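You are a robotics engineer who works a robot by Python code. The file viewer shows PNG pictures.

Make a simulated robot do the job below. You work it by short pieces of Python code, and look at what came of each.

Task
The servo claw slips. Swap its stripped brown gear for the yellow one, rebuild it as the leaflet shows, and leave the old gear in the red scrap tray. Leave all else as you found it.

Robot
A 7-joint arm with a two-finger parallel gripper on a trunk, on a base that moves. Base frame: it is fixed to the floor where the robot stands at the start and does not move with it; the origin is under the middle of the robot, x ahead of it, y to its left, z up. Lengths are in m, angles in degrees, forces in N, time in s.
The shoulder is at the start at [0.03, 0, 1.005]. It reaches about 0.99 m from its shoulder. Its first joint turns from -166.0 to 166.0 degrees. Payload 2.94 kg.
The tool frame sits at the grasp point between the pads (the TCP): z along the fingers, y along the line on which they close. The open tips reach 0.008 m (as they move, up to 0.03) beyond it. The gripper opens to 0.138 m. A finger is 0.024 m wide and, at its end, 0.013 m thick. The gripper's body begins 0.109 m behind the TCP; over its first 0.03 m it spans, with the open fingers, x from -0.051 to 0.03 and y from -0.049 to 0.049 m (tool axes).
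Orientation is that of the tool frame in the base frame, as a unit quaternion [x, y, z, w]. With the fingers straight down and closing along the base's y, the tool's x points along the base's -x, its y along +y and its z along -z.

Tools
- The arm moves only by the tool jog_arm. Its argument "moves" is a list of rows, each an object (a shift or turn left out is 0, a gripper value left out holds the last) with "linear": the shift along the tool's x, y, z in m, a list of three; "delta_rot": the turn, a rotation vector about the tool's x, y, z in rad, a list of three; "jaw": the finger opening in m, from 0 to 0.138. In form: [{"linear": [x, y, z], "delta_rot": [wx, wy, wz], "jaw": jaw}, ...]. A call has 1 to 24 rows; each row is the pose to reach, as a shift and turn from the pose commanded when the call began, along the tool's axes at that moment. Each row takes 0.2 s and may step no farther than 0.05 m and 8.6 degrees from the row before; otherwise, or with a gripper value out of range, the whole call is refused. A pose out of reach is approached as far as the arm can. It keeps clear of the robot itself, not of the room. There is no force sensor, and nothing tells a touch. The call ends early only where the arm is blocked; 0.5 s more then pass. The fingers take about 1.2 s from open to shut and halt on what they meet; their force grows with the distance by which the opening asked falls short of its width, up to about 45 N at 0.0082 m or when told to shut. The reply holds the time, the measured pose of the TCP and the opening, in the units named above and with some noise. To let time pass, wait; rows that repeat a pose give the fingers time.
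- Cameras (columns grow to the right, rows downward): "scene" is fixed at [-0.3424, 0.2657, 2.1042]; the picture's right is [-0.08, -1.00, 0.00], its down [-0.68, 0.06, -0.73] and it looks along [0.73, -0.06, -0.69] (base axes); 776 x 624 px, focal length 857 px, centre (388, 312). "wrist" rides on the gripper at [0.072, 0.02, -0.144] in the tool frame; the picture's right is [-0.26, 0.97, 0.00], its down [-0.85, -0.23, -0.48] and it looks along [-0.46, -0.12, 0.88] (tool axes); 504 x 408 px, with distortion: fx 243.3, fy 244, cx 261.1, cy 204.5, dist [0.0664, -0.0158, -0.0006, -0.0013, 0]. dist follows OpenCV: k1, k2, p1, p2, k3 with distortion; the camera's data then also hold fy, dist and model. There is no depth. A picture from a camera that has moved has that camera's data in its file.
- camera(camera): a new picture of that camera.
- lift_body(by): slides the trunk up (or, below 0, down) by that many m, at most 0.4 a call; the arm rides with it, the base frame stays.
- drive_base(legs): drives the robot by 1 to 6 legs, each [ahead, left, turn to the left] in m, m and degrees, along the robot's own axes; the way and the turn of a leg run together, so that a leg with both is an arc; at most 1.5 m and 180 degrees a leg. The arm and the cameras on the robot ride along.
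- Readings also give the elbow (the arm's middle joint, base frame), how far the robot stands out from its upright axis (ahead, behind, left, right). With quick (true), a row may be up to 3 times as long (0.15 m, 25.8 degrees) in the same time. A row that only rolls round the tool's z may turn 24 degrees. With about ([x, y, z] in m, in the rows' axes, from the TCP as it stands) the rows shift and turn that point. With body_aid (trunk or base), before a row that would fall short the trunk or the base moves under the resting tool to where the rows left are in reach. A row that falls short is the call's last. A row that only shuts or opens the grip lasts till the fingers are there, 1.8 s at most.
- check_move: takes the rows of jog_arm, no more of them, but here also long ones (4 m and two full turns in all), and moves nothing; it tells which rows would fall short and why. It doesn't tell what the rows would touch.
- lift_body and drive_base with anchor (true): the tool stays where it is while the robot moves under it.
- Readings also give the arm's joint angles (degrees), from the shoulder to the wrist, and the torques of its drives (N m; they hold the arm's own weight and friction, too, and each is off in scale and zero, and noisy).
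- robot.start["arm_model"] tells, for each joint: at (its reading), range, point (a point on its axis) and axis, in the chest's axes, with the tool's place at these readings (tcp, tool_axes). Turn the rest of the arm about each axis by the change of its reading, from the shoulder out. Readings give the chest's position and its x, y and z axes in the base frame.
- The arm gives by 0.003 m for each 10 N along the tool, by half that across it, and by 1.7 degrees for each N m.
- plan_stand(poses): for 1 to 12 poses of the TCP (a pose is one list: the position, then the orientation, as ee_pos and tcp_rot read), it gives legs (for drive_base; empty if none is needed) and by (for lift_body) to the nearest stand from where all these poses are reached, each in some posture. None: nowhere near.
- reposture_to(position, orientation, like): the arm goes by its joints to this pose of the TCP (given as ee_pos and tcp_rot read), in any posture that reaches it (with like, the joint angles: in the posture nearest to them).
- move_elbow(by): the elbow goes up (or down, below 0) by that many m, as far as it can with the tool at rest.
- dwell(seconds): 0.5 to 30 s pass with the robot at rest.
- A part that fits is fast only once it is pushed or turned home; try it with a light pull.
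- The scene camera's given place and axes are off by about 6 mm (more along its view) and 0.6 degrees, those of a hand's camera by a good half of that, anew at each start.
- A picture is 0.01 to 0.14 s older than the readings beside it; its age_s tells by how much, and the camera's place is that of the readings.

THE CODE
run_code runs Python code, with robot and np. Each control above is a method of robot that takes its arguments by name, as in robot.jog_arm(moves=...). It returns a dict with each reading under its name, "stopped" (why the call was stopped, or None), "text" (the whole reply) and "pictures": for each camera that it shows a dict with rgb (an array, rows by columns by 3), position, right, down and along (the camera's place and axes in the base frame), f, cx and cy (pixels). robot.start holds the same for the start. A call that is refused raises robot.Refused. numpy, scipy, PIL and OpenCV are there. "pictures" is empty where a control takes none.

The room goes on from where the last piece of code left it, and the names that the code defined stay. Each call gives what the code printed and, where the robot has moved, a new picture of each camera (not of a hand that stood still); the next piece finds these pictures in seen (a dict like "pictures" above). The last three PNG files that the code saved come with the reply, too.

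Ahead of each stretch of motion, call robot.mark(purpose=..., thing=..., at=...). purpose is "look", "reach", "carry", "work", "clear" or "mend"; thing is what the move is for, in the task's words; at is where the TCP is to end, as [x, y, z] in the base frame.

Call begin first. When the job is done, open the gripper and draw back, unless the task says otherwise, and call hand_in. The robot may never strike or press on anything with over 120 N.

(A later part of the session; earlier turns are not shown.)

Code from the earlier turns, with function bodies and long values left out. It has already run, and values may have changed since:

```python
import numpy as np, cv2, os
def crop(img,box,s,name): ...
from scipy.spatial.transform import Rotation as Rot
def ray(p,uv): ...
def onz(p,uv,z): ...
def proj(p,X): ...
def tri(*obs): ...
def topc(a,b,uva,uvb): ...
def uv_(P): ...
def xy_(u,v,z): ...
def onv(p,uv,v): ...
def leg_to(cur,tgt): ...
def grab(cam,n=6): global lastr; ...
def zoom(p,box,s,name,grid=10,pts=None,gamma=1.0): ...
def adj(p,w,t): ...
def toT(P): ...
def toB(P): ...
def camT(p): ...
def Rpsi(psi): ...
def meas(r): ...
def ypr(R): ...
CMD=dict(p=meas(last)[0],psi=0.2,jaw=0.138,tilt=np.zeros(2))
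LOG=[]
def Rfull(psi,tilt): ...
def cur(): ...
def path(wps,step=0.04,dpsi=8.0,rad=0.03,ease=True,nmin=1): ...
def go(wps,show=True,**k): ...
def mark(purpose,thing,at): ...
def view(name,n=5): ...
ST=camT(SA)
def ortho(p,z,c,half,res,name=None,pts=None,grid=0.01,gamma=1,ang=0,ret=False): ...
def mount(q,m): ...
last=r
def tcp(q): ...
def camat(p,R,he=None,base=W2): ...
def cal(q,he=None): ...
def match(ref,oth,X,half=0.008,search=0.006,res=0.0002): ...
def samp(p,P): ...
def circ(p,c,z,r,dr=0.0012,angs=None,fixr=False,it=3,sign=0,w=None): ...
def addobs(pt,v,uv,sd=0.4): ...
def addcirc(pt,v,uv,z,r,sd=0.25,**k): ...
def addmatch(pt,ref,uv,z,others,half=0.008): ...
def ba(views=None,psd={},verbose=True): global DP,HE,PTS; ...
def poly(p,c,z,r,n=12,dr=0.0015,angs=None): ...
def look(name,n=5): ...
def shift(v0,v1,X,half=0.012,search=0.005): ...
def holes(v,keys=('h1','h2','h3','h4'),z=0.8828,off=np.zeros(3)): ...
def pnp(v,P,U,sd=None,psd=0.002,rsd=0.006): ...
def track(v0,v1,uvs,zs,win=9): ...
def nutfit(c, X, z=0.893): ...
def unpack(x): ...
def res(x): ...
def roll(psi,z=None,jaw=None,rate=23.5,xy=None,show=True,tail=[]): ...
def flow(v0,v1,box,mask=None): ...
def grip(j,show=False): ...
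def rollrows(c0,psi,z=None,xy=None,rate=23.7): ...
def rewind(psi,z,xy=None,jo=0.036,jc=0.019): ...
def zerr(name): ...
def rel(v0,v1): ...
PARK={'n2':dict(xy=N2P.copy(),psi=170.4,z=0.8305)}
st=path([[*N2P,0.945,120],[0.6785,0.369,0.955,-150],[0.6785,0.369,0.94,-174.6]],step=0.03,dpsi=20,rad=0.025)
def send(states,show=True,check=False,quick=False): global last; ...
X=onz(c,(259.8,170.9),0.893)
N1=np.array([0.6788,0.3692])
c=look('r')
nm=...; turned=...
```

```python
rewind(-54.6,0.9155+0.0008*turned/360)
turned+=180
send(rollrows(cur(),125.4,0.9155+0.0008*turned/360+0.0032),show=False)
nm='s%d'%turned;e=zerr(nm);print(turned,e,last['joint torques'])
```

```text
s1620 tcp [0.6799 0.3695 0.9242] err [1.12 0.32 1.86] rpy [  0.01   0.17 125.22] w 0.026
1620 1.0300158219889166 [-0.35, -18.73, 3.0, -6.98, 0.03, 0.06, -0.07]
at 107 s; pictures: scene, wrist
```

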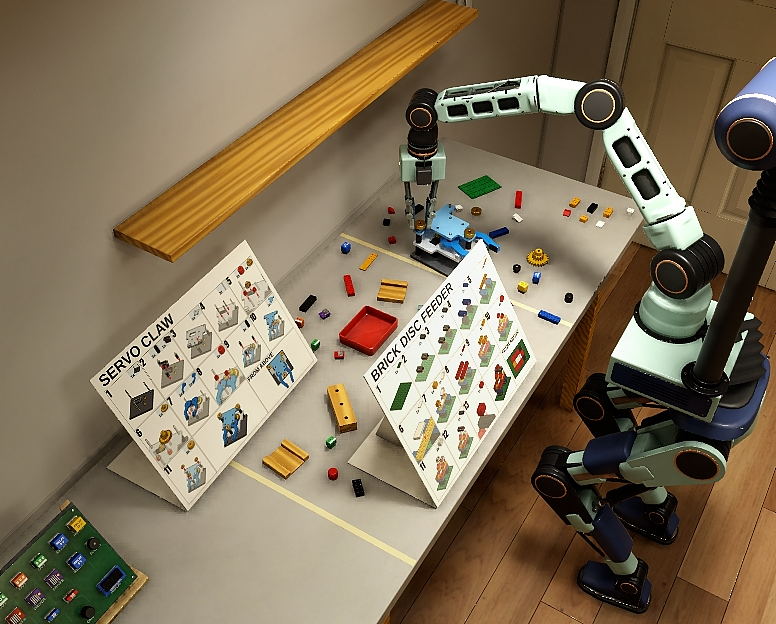

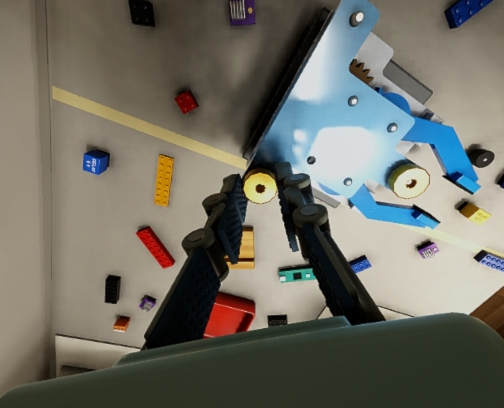

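```python
N1P=np.array([0.90,0.287])
mark('carry','rear left thumb nut',[*N1P,0.8305])
go([[None,None,0.95],[0.86,0.30,0.95,150],[*N1P,0.90,155.4],[*N1P,0.842],[*N1P,0.8302]],step=0.034,rad=0.02)
print(zerr('t'))
```

```text
t 110.0 cmd [  0.9      0.287    0.8302 155.4   ] err mm [-0.2 -1.8  0.8] rpy [ -0.19   0.17 155.33] w 0.026 stop None 
  q [47.1, 39.6, 38.2, 92.7, -28.1, 57.4, -155.0] tau [-1.22, -14.13, 3.3, -4.35, 0.3, -0.36, -0.09]
t tcp [0.9004 0.2859 0.8317] err [ 0.45 -1.07  1.5 ] rpy [ -0.14   0.08 155.09] w 0.026
1.1494206234712312
at 110 s; pictures: scene, wrist
```

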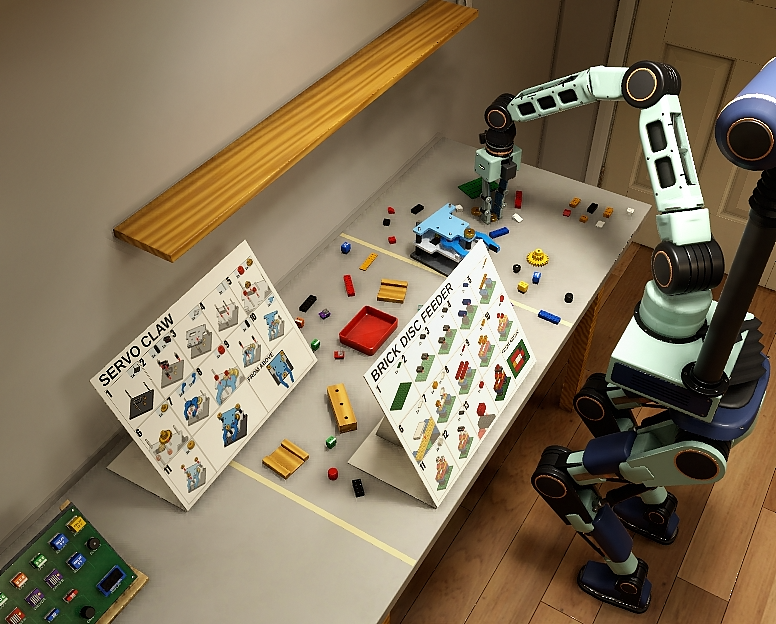

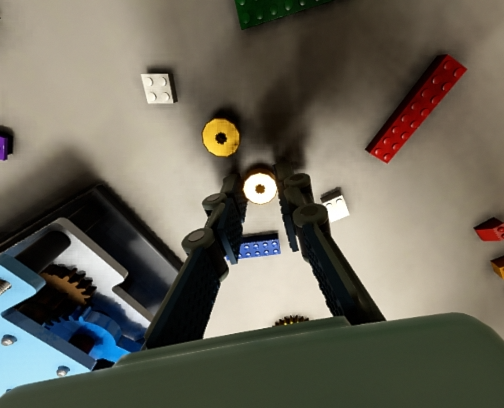

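```python
PARK['n1']=dict(xy=N1P.copy(),psi=155.4,z=0.831)
mark('clear','rear left thumb nut',[*N1P,0.87])
send([[*N1P,0.8305,155.4,0.042]],show=False)
N3=np.array([0.7192,0.2612])
mark('reach','front thumb nut',[*N3,0.9155])
st=path([[*N1P,0.86,155.4],[*N1P,0.945,110],[*N3,0.955,-150],[*N3,0.94,-174.6]],step=0.03,dpsi=20,rad=0.025)
send(st,quick=True)
c=look('u')
print(circ(c,N3,0.893,0.0034,sign=1,dr=0.0008))
zoom(c,(180,110,340,270),7,'a.png',10,gamma=.7,pts=[proj(c,[*N3,0.893])])
```

```text
t 114.9 cmd [   0.7192    0.2612    0.94   -174.6   ] err mm [-1.2  0.7 -0.4] rpy [   0.16    0.04 -174.67] w 0.0418 stop None 
  q [-10.1, 18.8, -12.9, 98.1, 4.6, 63.9, 170.7] tau [0.44, -14.17, -0.6, -7.31, -0.03, 0.1, -0.16]
u tcp [0.7176 0.2612 0.9399] err [-1.59 -0.   -0.05] rpy [   0.33   -0.06 -174.83] w 0.0418
(array([0.7187, 0.2608, 0.893 ]), np.float64(0.0037299927929749965), np.float64(0.00011919056280892959), np.float64(1.0))
at 115 s; pictures: scene, wrist, a.png
```

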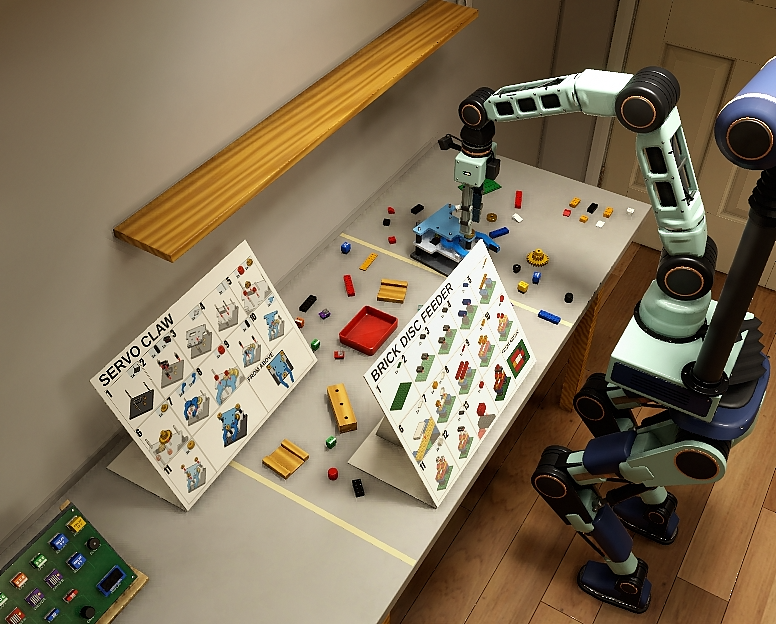

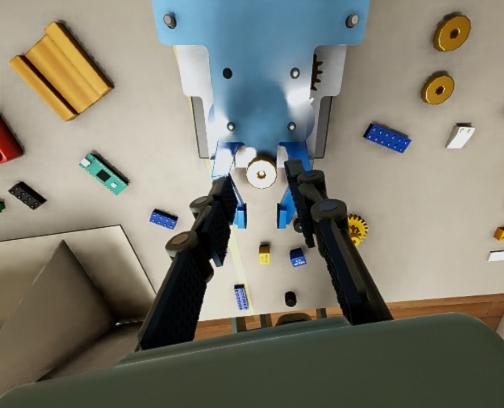

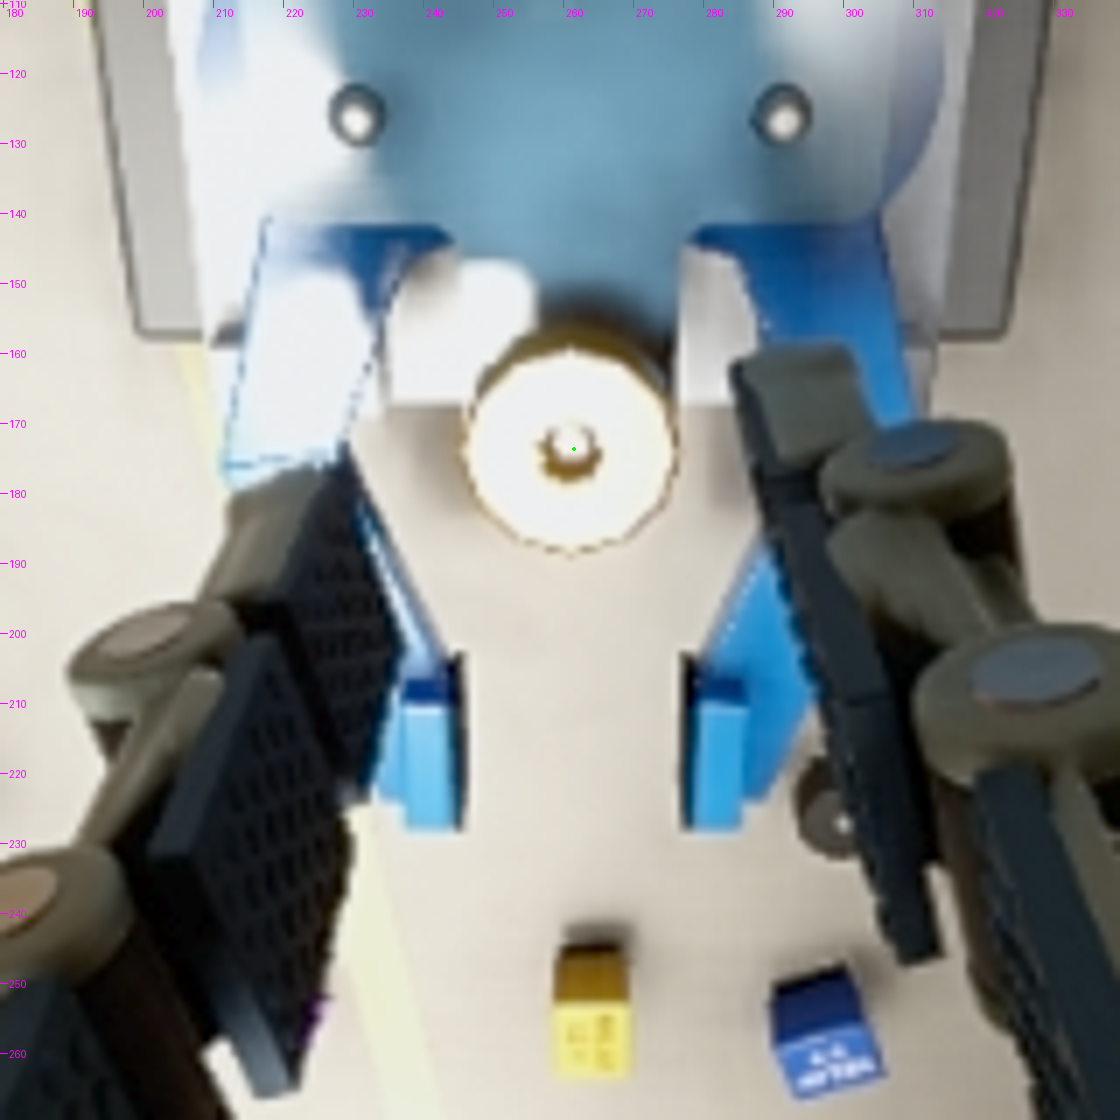

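```python
N3=np.array([0.719,0.2610])
send([[*N3,0.932,-174.6,0.040],[*N3,0.921,-174.6,0.038],[*N3,0.9153,-174.6,0.036],[*N3,0.9153,-174.6,0.019]])
mark('work','unscrew front thumb nut',[*N3,0.919])
turned=345
send(rollrows(cur(),170.4,0.9155+0.0008+0.0008));print(zerr('v'))
for i in range(4):
    rewind(-159.6,0.9155+0.0008*turned/360)
    end=170.4 if i<3 else 125.4
    turned+=end+159.6
    send(rollrows(cur(),end,0.9155+0.0008*turned/360+(0.0032 if i==3 else 0.001)),show=False)
    nm='v%d'%turned;e=zerr(nm);print(turned,e,last['joint angles'],last['joint torques'])
```

```text
t 116.3 cmd [   0.719     0.261     0.9153 -174.6   ] err mm [-0.2 -1.4 -0.7] rpy [   0.36   -0.07 -174.57] w 0.0255 stop None 
  q [-9.9, 20.1, -12.9, 100.6, 5.0, 60.2, 170.2] tau [0.17, -14.97, -0.5, -6.7, 0.17, -0.02, -0.12]
t 119.9 cmd [  0.719    0.261    0.9171 170.4   ] err mm [ 0.  -1.8 -2.2] rpy [  0.21  -0.09 170.67] w 0.0255 stop None 
  q [40.8, 27.8, 52.6, 100.6, -24.3, 64.0, -150.7] tau [0.91, -15.01, 4.04, -9.42, -0.53, -0.71, -0.15]
v tcp [0.7186 0.2597 0.9155] err [-0.4  -1.3  -1.64] rpy [  0.13   0.02 170.45] w 0.0255
-1.9194779467559542
v675 tcp [0.7181 0.2619 0.9186] err [-0.95  0.92  0.62] rpy [ -0.23  -0.03 170.29] w 0.0257
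675.0 -0.04206619152458124 [40.9, 27.4, 52.6, 100.6, -24.2, 63.7, -150.7] [-0.22, -12.68, 3.08, -6.2, 0.2, 0.21, -0.07]
v1005 tcp [0.7193 0.2615 0.9177] err [ 0.28  0.49 -1.06] rpy [ -0.24   0.05 170.41] w 0.0256
1005.0 -1.144383880453126 [40.7, 27.4, 52.4, 100.5, -24.1, 63.9, -150.8] [0.46, -13.71, 3.91, -7.66, 0.0, -0.22, -0.14]
v1335 tcp [0.7179 0.2617 0.9201] err [-1.11  0.69  0.61] rpy [ -0.26   0.01 170.17] w 0.0256
1335.0 -0.07945139698217751 [39.9, 26.8, 51.2, 100.4, -23.2, 63.7, -151.4] [-0.1, -13.64, 4.67, -6.3, 0.51, 0.29, -0.17]
v1620 tcp [0.7185 0.2605 0.9223] err [-0.53 -0.45 -0.03] rpy [ -0.01   0.04 125.31] w 0.026
1620.0 0.23554160238858923 [33.4, 23.8, 42.0, 99.9, -17.7, 63.0, -110.9] [0.89, -13.24, 2.09, -6.46, -0.05, 0.11, -0.14]
at 151 s; pictures: scene, wrist
```

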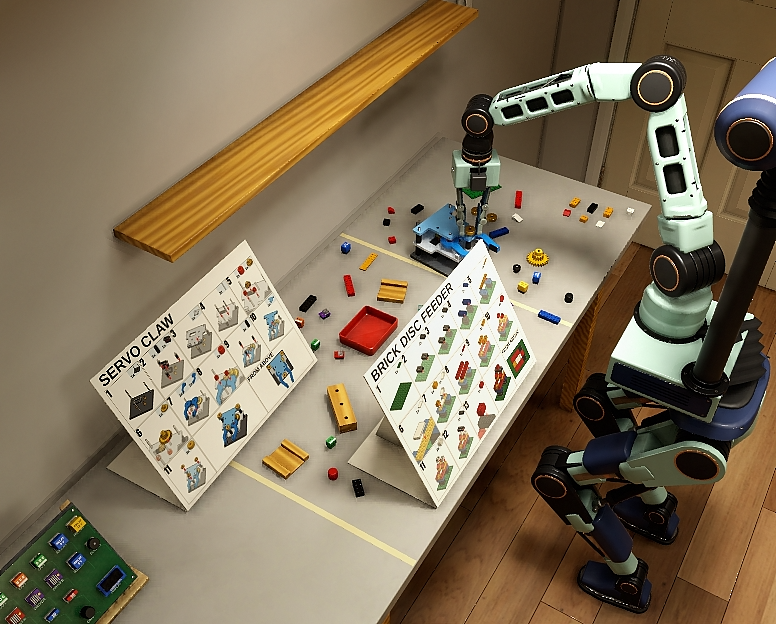

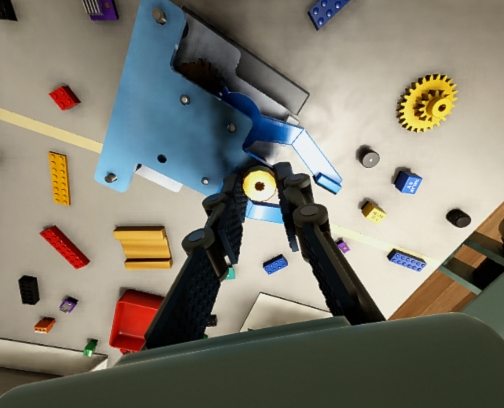

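```python
N3P=np.array([0.888,0.172])
mark('carry','front thumb nut',[*N3P,0.8305])
go([[None,None,0.95],[0.85,0.19,0.945],[*N3P,0.89],[*N3P,0.842],[*N3P,0.8302]],step=0.034,rad=0.02)
print(zerr('w'))
PARK['n3']=dict(xy=N3P.copy(),psi=125.4,z=0.831)
cu=cal('u')
ortho(cu,0.8828,(0.735,0.315),0.085,0.00017,'a.png')
ortho(cu,0.810,(0.56,0.36),0.1,0.0002,'b.png')
```

```text
t 153.4 cmd [  0.888    0.172    0.8302 125.4   ] err mm [-1.8 -2.7  1.1] rpy [ -0.12   0.11 125.45] w 0.026 stop None 
  q [52.5, 22.7, 33.5, 116.8, -17.8, 45.4, -133.6] tau [-0.72, -10.54, 1.62, -4.28, 0.15, -0.31, -0.08]
w tcp [0.8872 0.1697 0.8319] err [-0.82 -2.31  1.66] rpy [ -0.14   0.2  125.25] w 0.026
1.3816485387108113
at 153 s; pictures: scene, wrist, a.png, b.png
```

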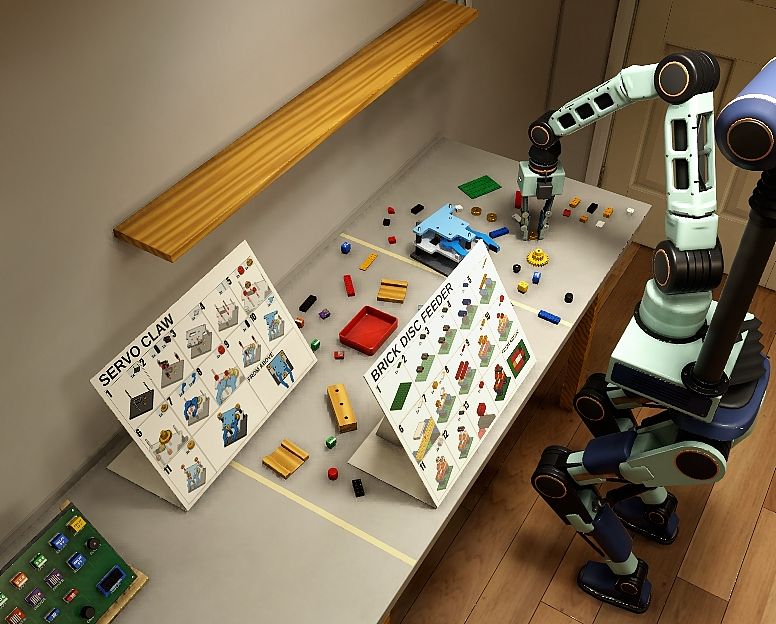

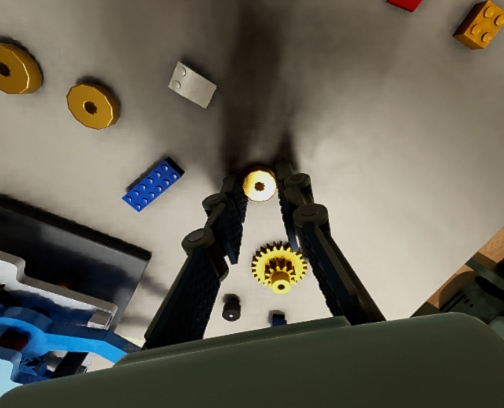

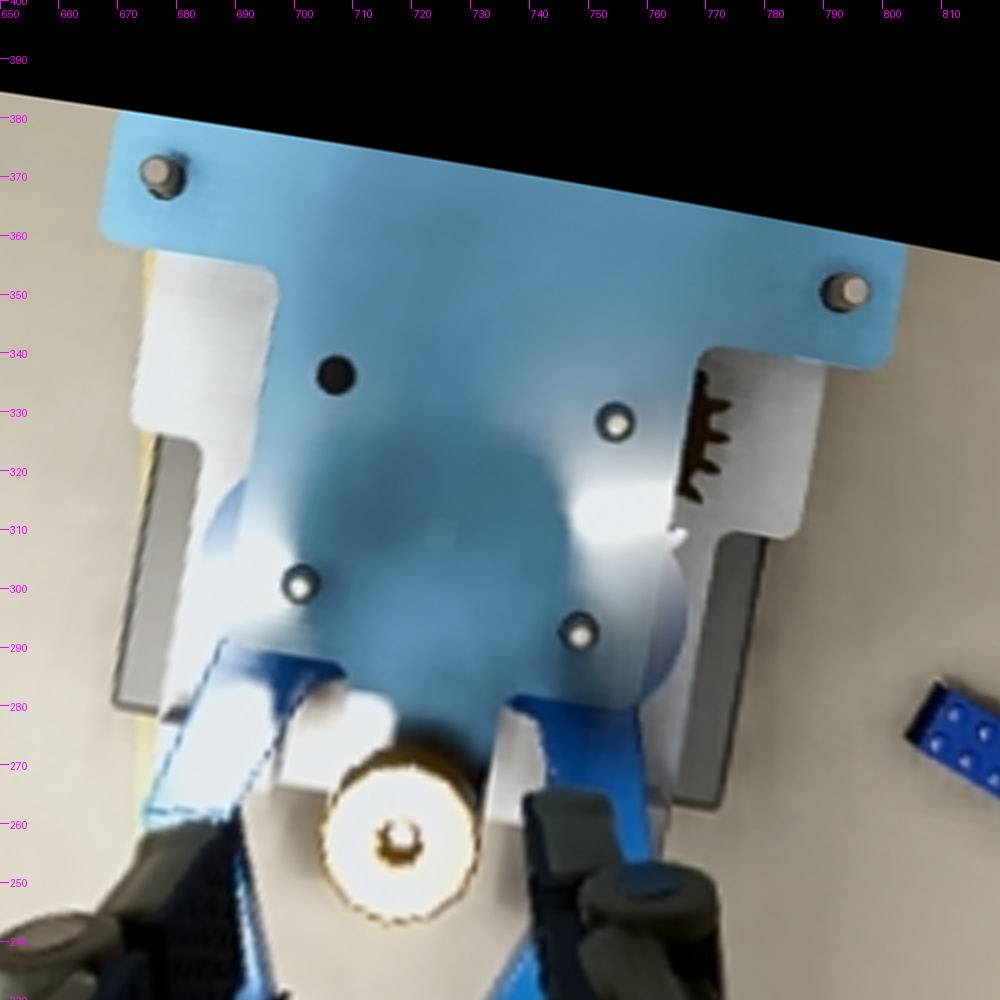

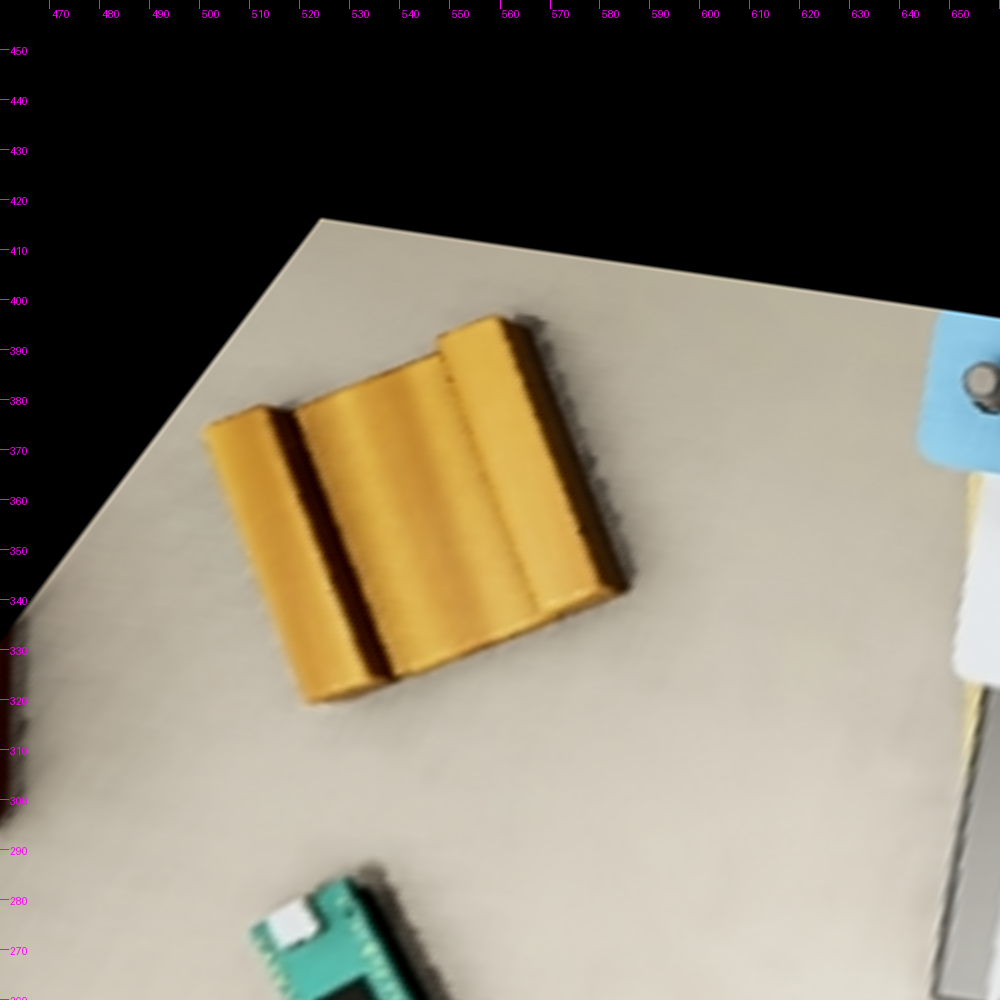

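```python
cs=cal('s1440');cq=cal('q');cv_=cal('v1620');cg=cal('g')
zoom(cs,(0,120,200,300),6,'a.png',10,gamma=.8)
zoom(cg,(370,200,504,340),8,'b.png',10,gamma=.8)
zoom(cv_,(90,210,210,360),8,'c.png',10,gamma=.8)
```

```text
at 153 s; pictures: a.png, b.png, c.png
```

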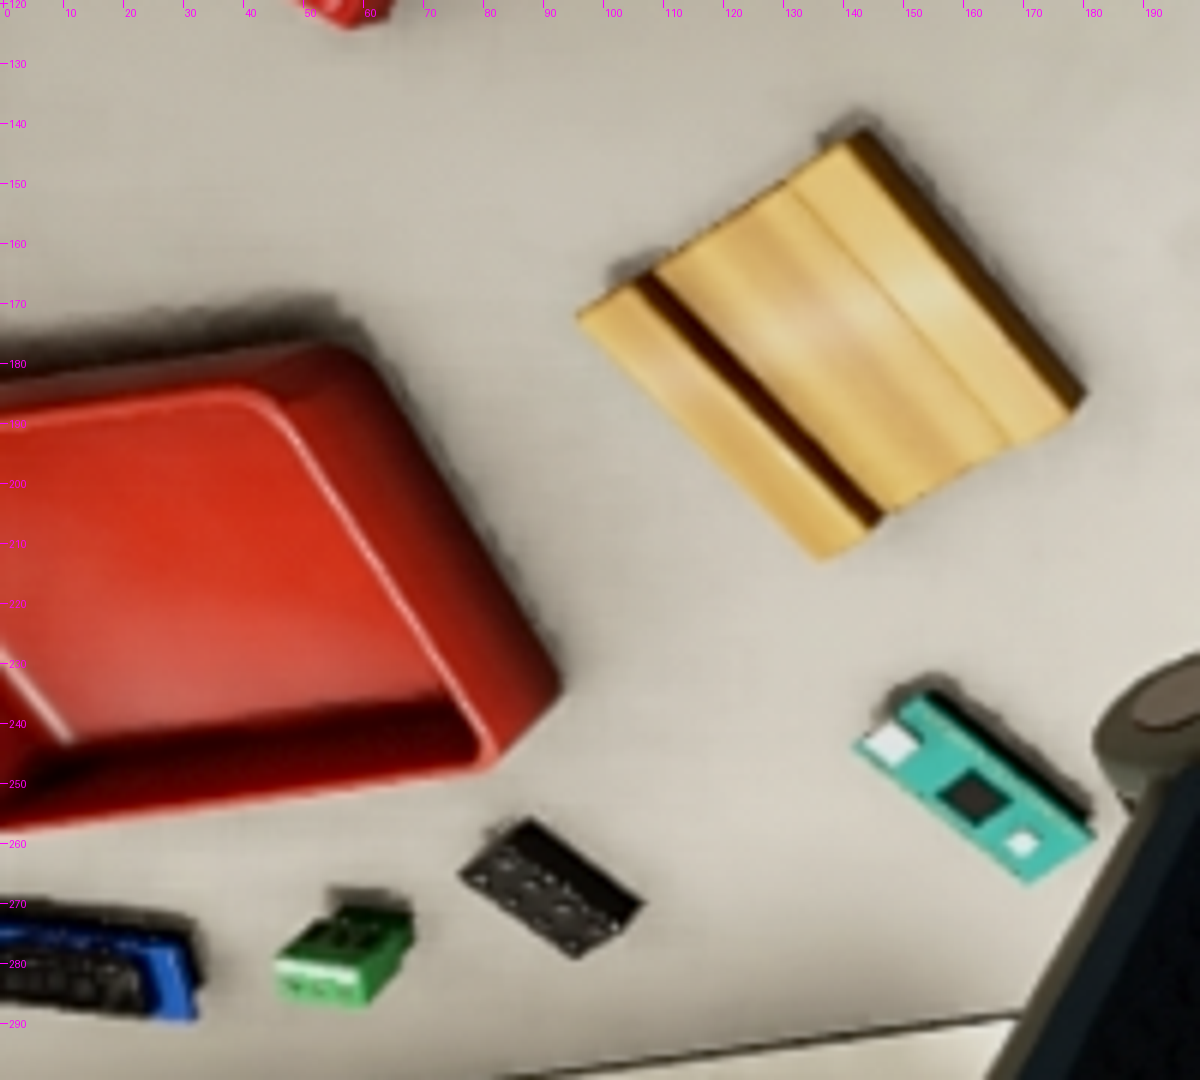

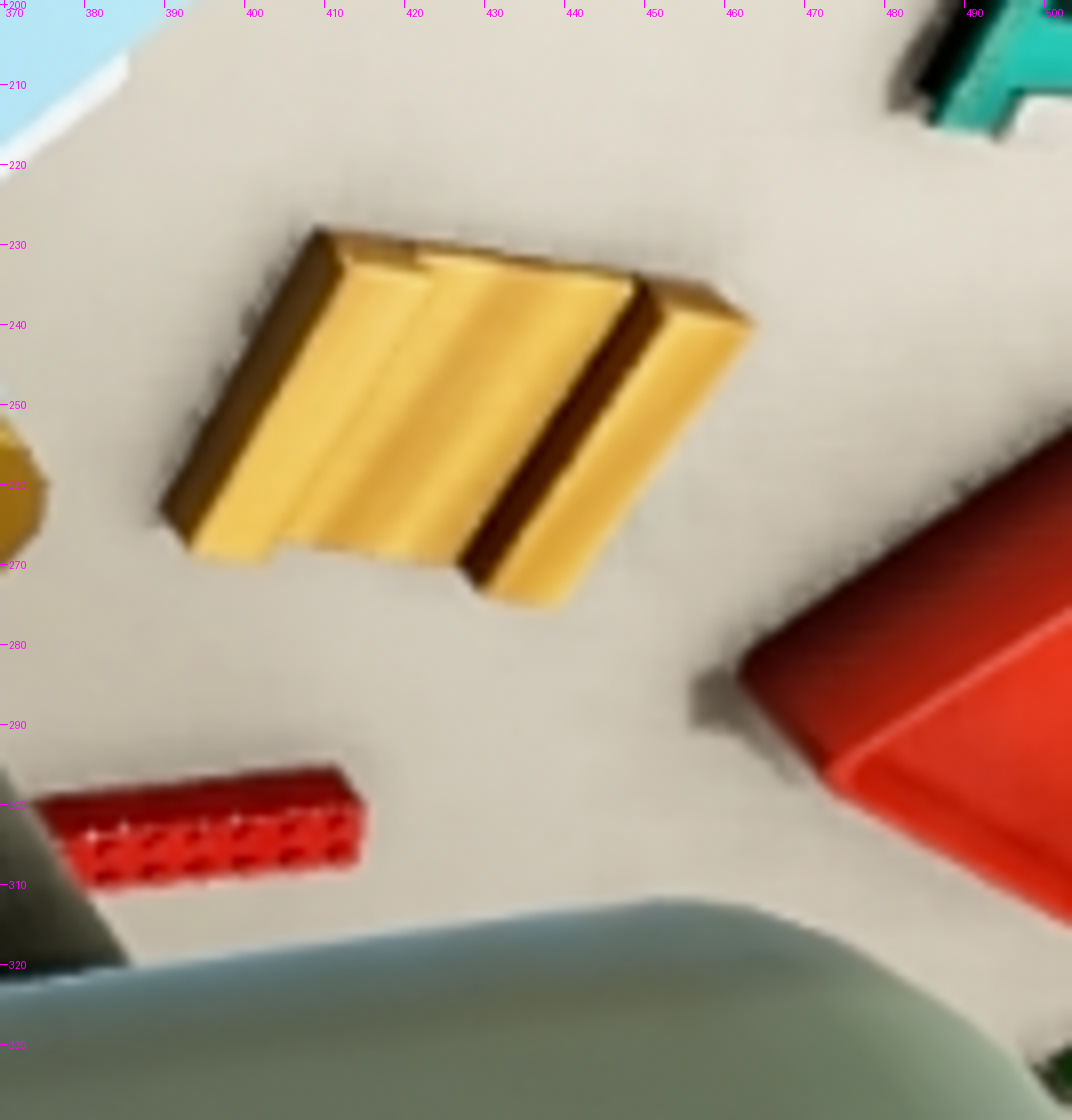

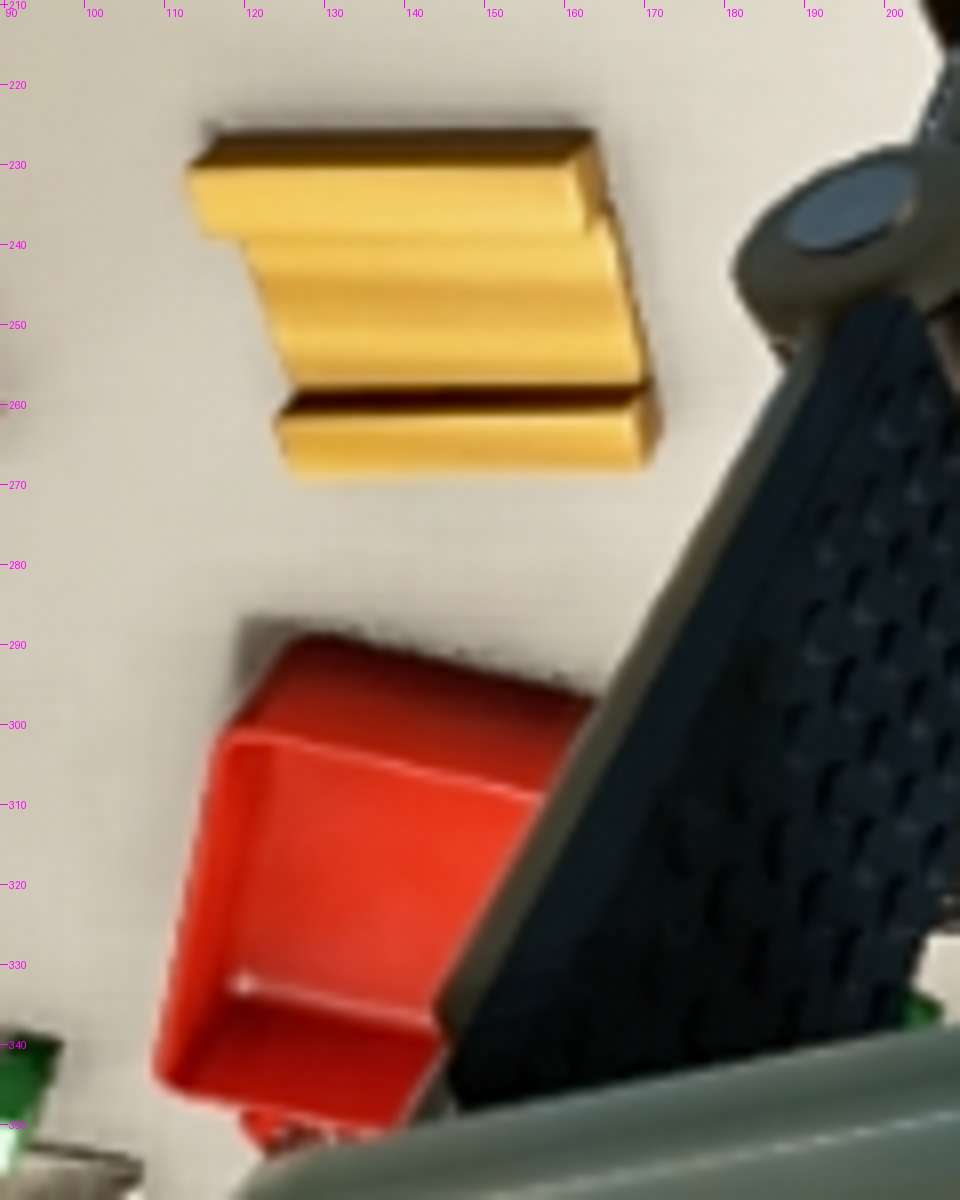

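```python
def height(p,uvb,zb,uvt):
    B=onz(p,uvb,zb);o,d=ray(p,uvt);t=((B-o)[:2]@d[:2])/(d[:2]@d[:2]);return B,(o+t*d)[2]
print(height(cv_,(163.8,225.3),0.797,(160,230)),height(cg,(389.3,263),0.797,(393,268.5)),height(cs,(180.7,185),0.797,(177.8,188.5)))
for a_,b_,c_ in[((177.8,188.5),(412.8,232.5),(160,230)),((136.3,213.2),(464,239.8),(169.8,268.3)),((95.3,172.3),(439.5,275.3),(126,269)),((140.5,142.5),(393,268.5),(112.5,230.5))]:
    print(tri((cs,a_),(cg,b_),(cv_,c_)))
print('tray',tri((cs,(42,185.5)),(cg,(473.5,296.5)),(cv_,(117.5,301.5))))
for z in (0.825,):
    print([onz(cs,u,z) for u in[(44,184),(83,247)]],[onz(cv_,u,z) for u in[(117,301),(108.5,345)]],[onz(ST,u,z) for u in[(366.5,305),(398.5,319),(372,349),(338.5,333)]])
co=cal('o');
def zdown(p,uvt,zt,uvb): return height(p,uvt,zt,uvb)
print('plate thick',zdown(co,(89.5,367),0.8828,(96.5,357.5)),zdown(co,(76,296),0.8828,(83,287.5)),zdown(co,(48,267),0.8828,(58,259)))
print('post top',height(co,(48,287.5),0.8828,(37.5,296.5)),'axle top',height(co,(27,331),0.8828,(23.5,334.5)))
ortho(cs,0.825,(0.47,0.33),0.15,0.0003,'a.png',grid=0.02)
```

```text
(array([0.5795, 0.3426, 0.797 ]), np.float64(0.8083540704332263)) (array([0.5581, 0.398 , 0.797 ]), np.float64(0.807513075281052)) (array([0.5791, 0.3431, 0.797 ]), np.float64(0.807299527521794))
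(array([0.5789, 0.3434, 0.8069]), [0.25, 0.48, 0.39])
(array([0.5198, 0.3201, 0.8072]), [0.17, 0.23, 0.31])
(array([0.4978, 0.3757, 0.8066]), [0.31, 0.48, 0.18])
(array([0.5576, 0.3985, 0.8064]), [0.8, 0.53, 0.34])
tray (array([0.4488, 0.3743, 0.8205]), [0.05, 0.31, 0.33])
[array([0.4564, 0.3768, 0.825 ]), array([0.4532, 0.2953, 0.825 ])] [array([0.4556, 0.3737, 0.825 ]), array([0.3527, 0.3754, 0.825 ])] [array([0.4519, 0.3686, 0.825 ]), array([0.4504, 0.2868, 0.825 ]), array([0.3451, 0.2884, 0.825 ]), array([0.348 , 0.3733, 0.825 ])]
plate thick (array([0.7591, 0.284 , 0.8828]), np.float64(0.8764565949900391)) (array([0.7991, 0.3395, 0.8828]), np.float64(0.8768274990612086)) (array([0.8021, 0.3616, 0.8828]), np.float64(0.8764324485954574))
post top (array([0.791 , 0.3508, 0.8828]), np.float64(0.8890356213216788)) axle top (array([0.7532, 0.3294, 0.8828]), np.float64(0.8850469214953124))
at 153 s; pictures: a.png
```

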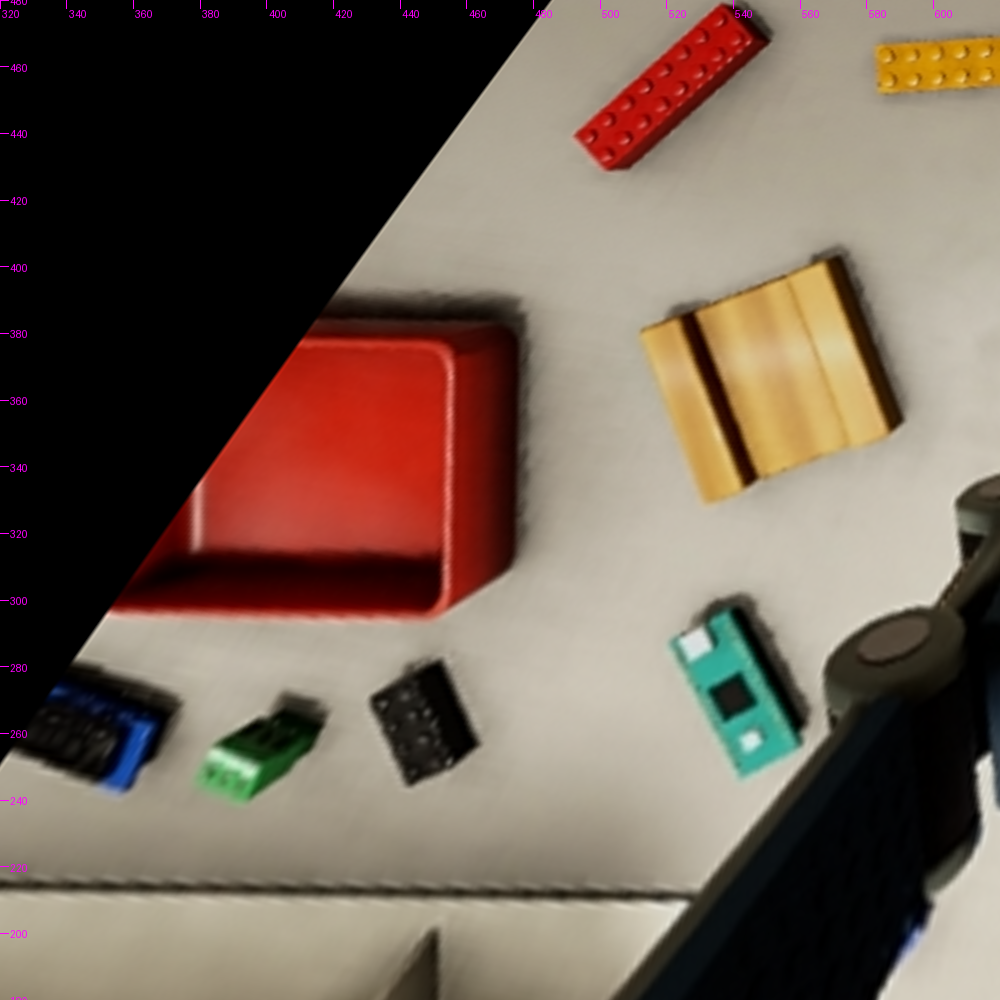

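```python
mark('clear','front thumb nut',[*N3P,0.87])
send([[*N3P,0.8308,125.4,0.042]],show=False)
PG=np.array([0.7300,0.3275])
mark('reach','top plate',[*PG,0.901])
st=path([[*N3P,0.86,125.4,0.042],[0.87,0.19,0.945,90,0.06],[*PG,0.96,0,0.095],[*PG,0.935,-9.6,0.095]],step=0.03,dpsi=14,rad=0.03)
send(st,quick=True)
c=look('x');H=holes('x')
ortho(c,0.8828,(0.735,0.315),0.085,0.00017,'a.png')
```

```text
t 157.0 cmd [ 0.73    0.3275  0.935  -9.6   ] err mm [-0.1 -3.1  0.3] rpy [-0.4  -0.08 -9.7 ] w 0.0943 stop None 
  q [13.6, 29.3, 17.3, 83.4, -9.1, 68.9, 14.9] tau [0.85, -17.54, 1.39, -7.01, 0.04, -0.06, -0.13]
x tcp [0.7302 0.325  0.9356] err [ 0.19 -2.48  0.62] rpy [-0.2  -0.22 -9.87] w 0.0943
x h1 [0.43 0.5 ] 7.0 0.09 1.0
x h2 [0.67 0.88] 7.2 0.05 1.0
x h3 [-0.27  0.86] 7.0 0.05 1.0
x h4 [-0.11  0.99] 6.8 0.09 1.0
at 157 s; pictures: scene, wrist, a.png
```

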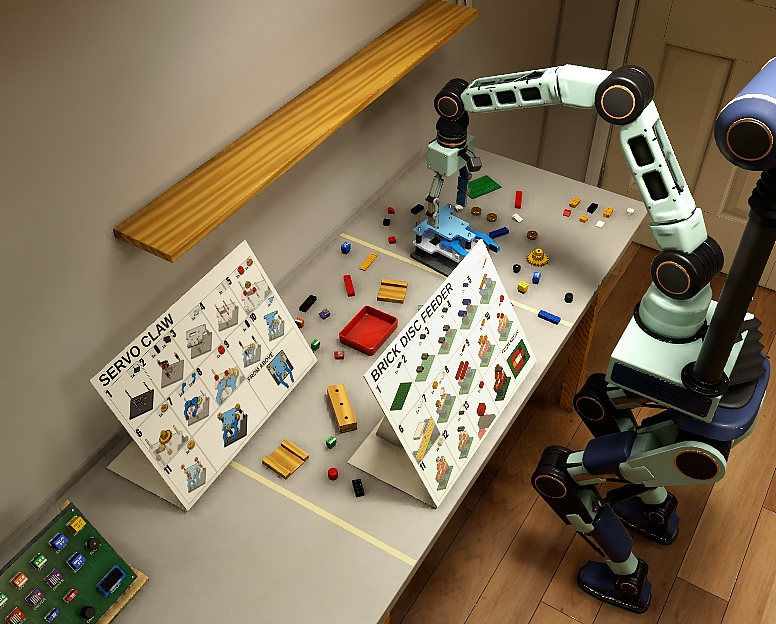

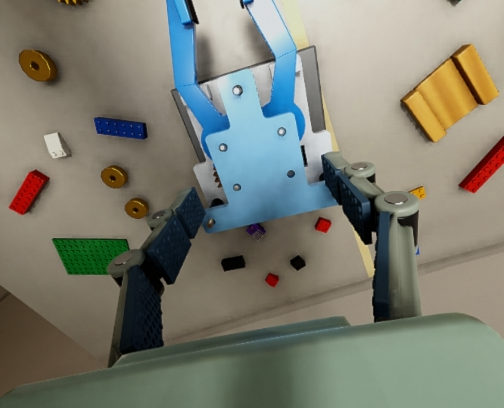

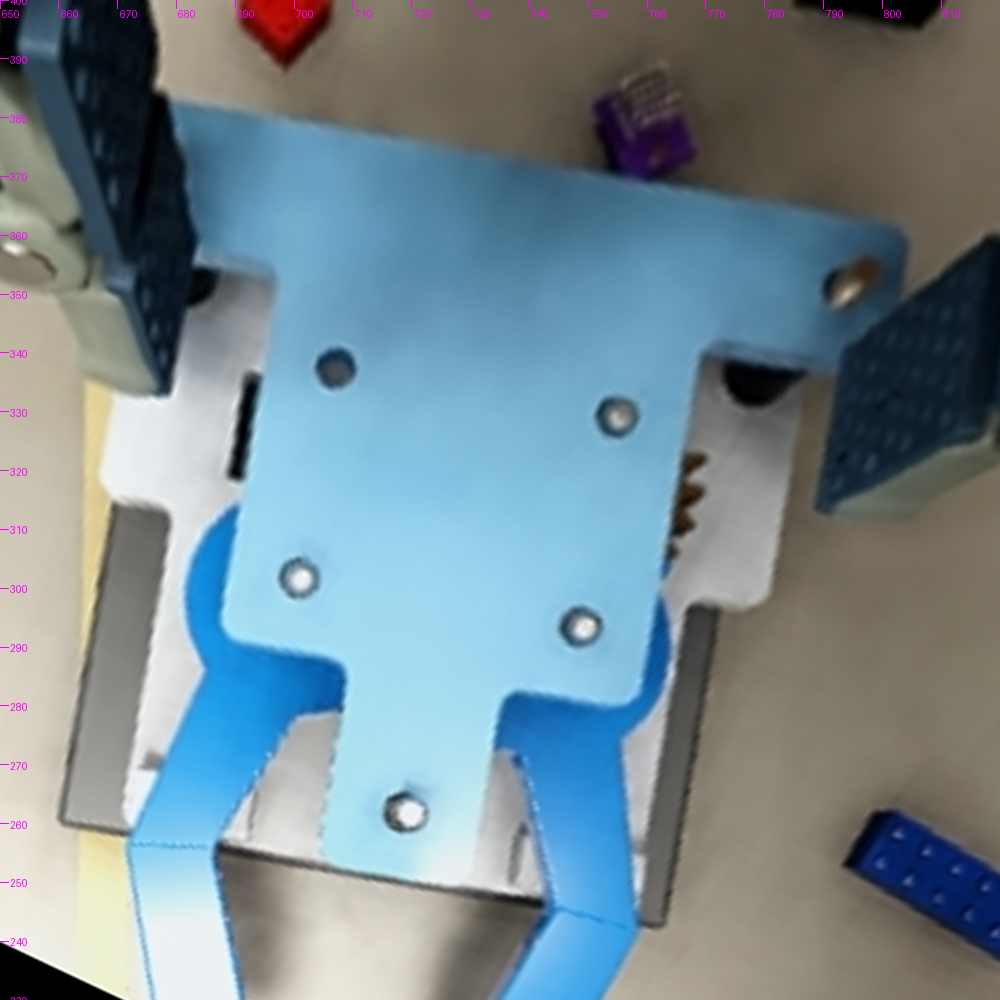

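```python
PG=np.array([0.7301,0.3278])
send([[*PG,0.925,-9.6,0.092],[*PG,0.910,-9.6,0.088],[*PG,0.9006,-9.6,0.085],[*PG,0.9006,-9.6,0.085]])
c=look('y');H=holes('y')
send([[*PG,0.9006,-9.6,0.064]])
c=look('plate0');H=holes('plate0')
zoom(c,(150,60,370,280),5.5,'a.png',10,gamma=.8)
```

```text
t 158.1 cmd [ 0.7301  0.3278  0.9006 -9.6   ] err mm [ 1.1  0.2 -1.4] rpy [ 0.04  0.11 -9.7 ] w 0.0848 stop None 
  q [13.6, 31.1, 16.8, 86.5, -9.4, 63.8, 15.0] tau [0.57, -17.87, 1.67, -6.88, 0.09, -0.01, -0.13]
y tcp [0.7314 0.3259 0.9011] err [ 1.31 -1.89  0.46] rpy [ 0.19  0.23 -9.86] w 0.0848
y h1 [0.58 0.14] 7.1 0.06 1.0
y h2 [1.   0.52] 7.2 0.09 1.0
y h3 [-0.09  0.51] 6.9 0.05 1.0
y h4 [0.14 0.79] 6.8 0.04 1.0
t 158.8 cmd [ 0.7301  0.3278  0.9006 -9.6   ] err mm [-0.5 -1.5 -1.8] rpy [ 0.09  0.21 -9.7 ] w 0.0715 stop None 
  q [13.6, 31.0, 16.8, 86.6, -9.4, 63.7, 15.0] tau [-0.03, -17.82, 1.23, -6.82, -0.02, 0.0, -0.03]
plate0 tcp [0.7298 0.3264 0.8999] err [-0.33 -1.42 -0.71] rpy [ 0.05  0.24 -9.9 ] w 0.0715
plate0 h1 [-0.09  0.57] 7.0 0.05 1.0
plate0 h2 [0.11 0.55] 6.9 0.05 1.0
plate0 h3 [-0.22  0.94] 6.9 0.05 1.0
plate0 h4 [0.08 0.86] 6.8 0.04 1.0
at 159 s; pictures: scene, wrist, a.png
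```

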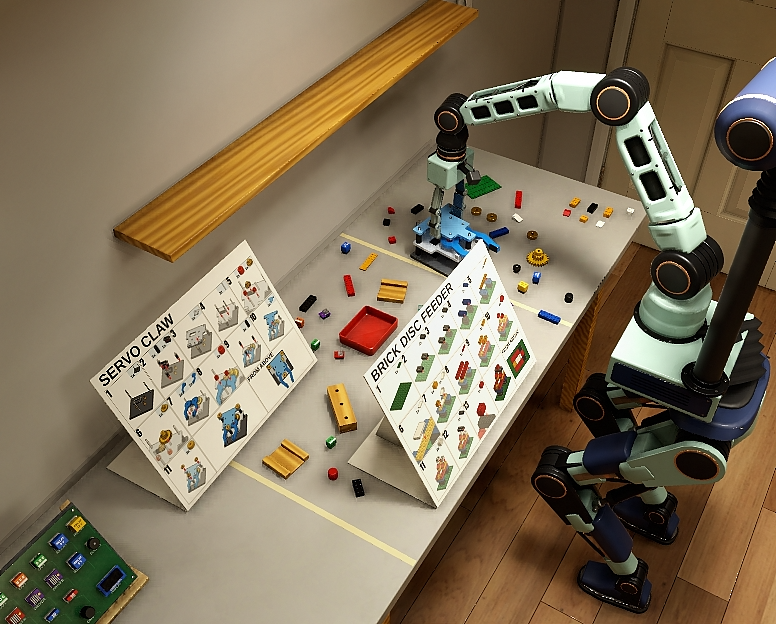

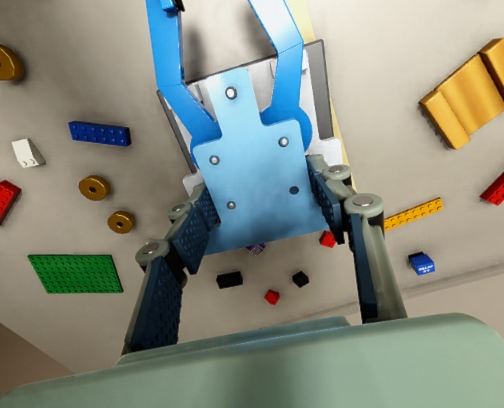

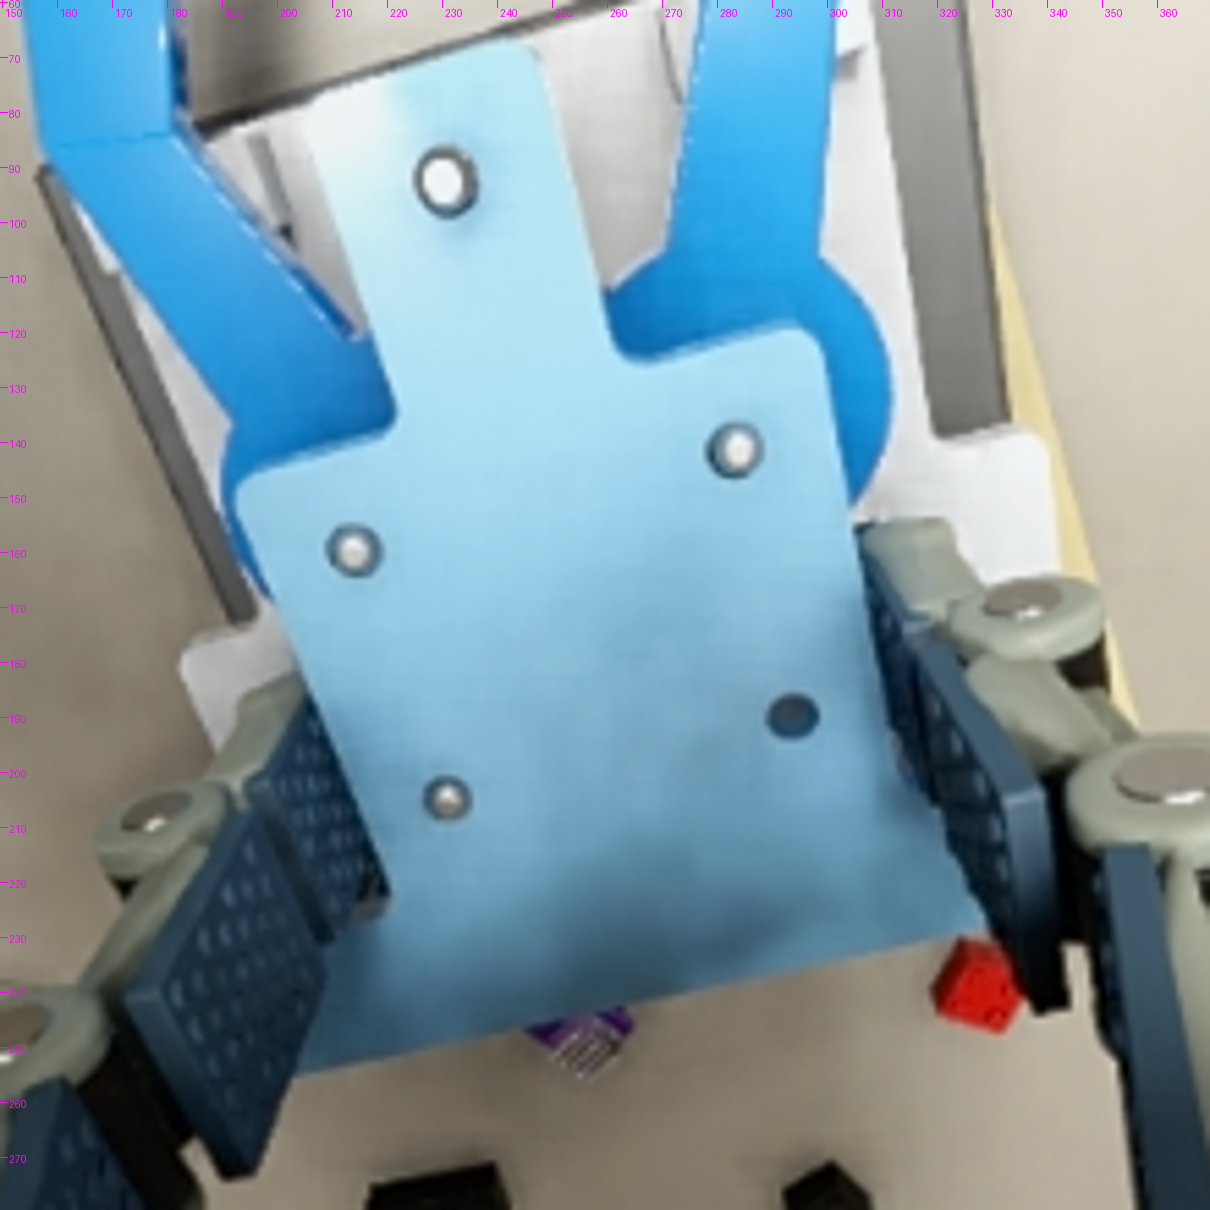

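```python
mark('carry','top plate',[0.541,0.353,0.831])
PG=np.array([0.7300,0.3272])
send([[*PG,z,-9.7,0.064] for z in(0.902,0.905,0.909,0.914,0.9185)])
c=look('plate1')
zoom(c,(150,60,370,280),5.5,'a.png',10,gamma=.8)
zoom(grab('scene'),(400,180,510,280),10,'b.png',10)
```

```text
t 160.2 cmd [ 0.73    0.3272  0.9185 -9.7   ] err mm [-1.3 -0.4 -0.1] rpy [ 0.09  0.21 -9.7 ] w 0.0715 stop None 
  q [13.4, 29.9, 17.0, 85.2, -9.0, 66.1, 15.0] tau [0.69, -18.11, 1.33, -7.55, 0.17, 0.1, -0.15]
plate1 tcp [0.729  0.3265 0.9177] err [-0.98 -0.72 -0.82] rpy [ 0.18  0.14 -9.82] w 0.0715
at 160 s; pictures: scene, wrist, a.png, b.png
```

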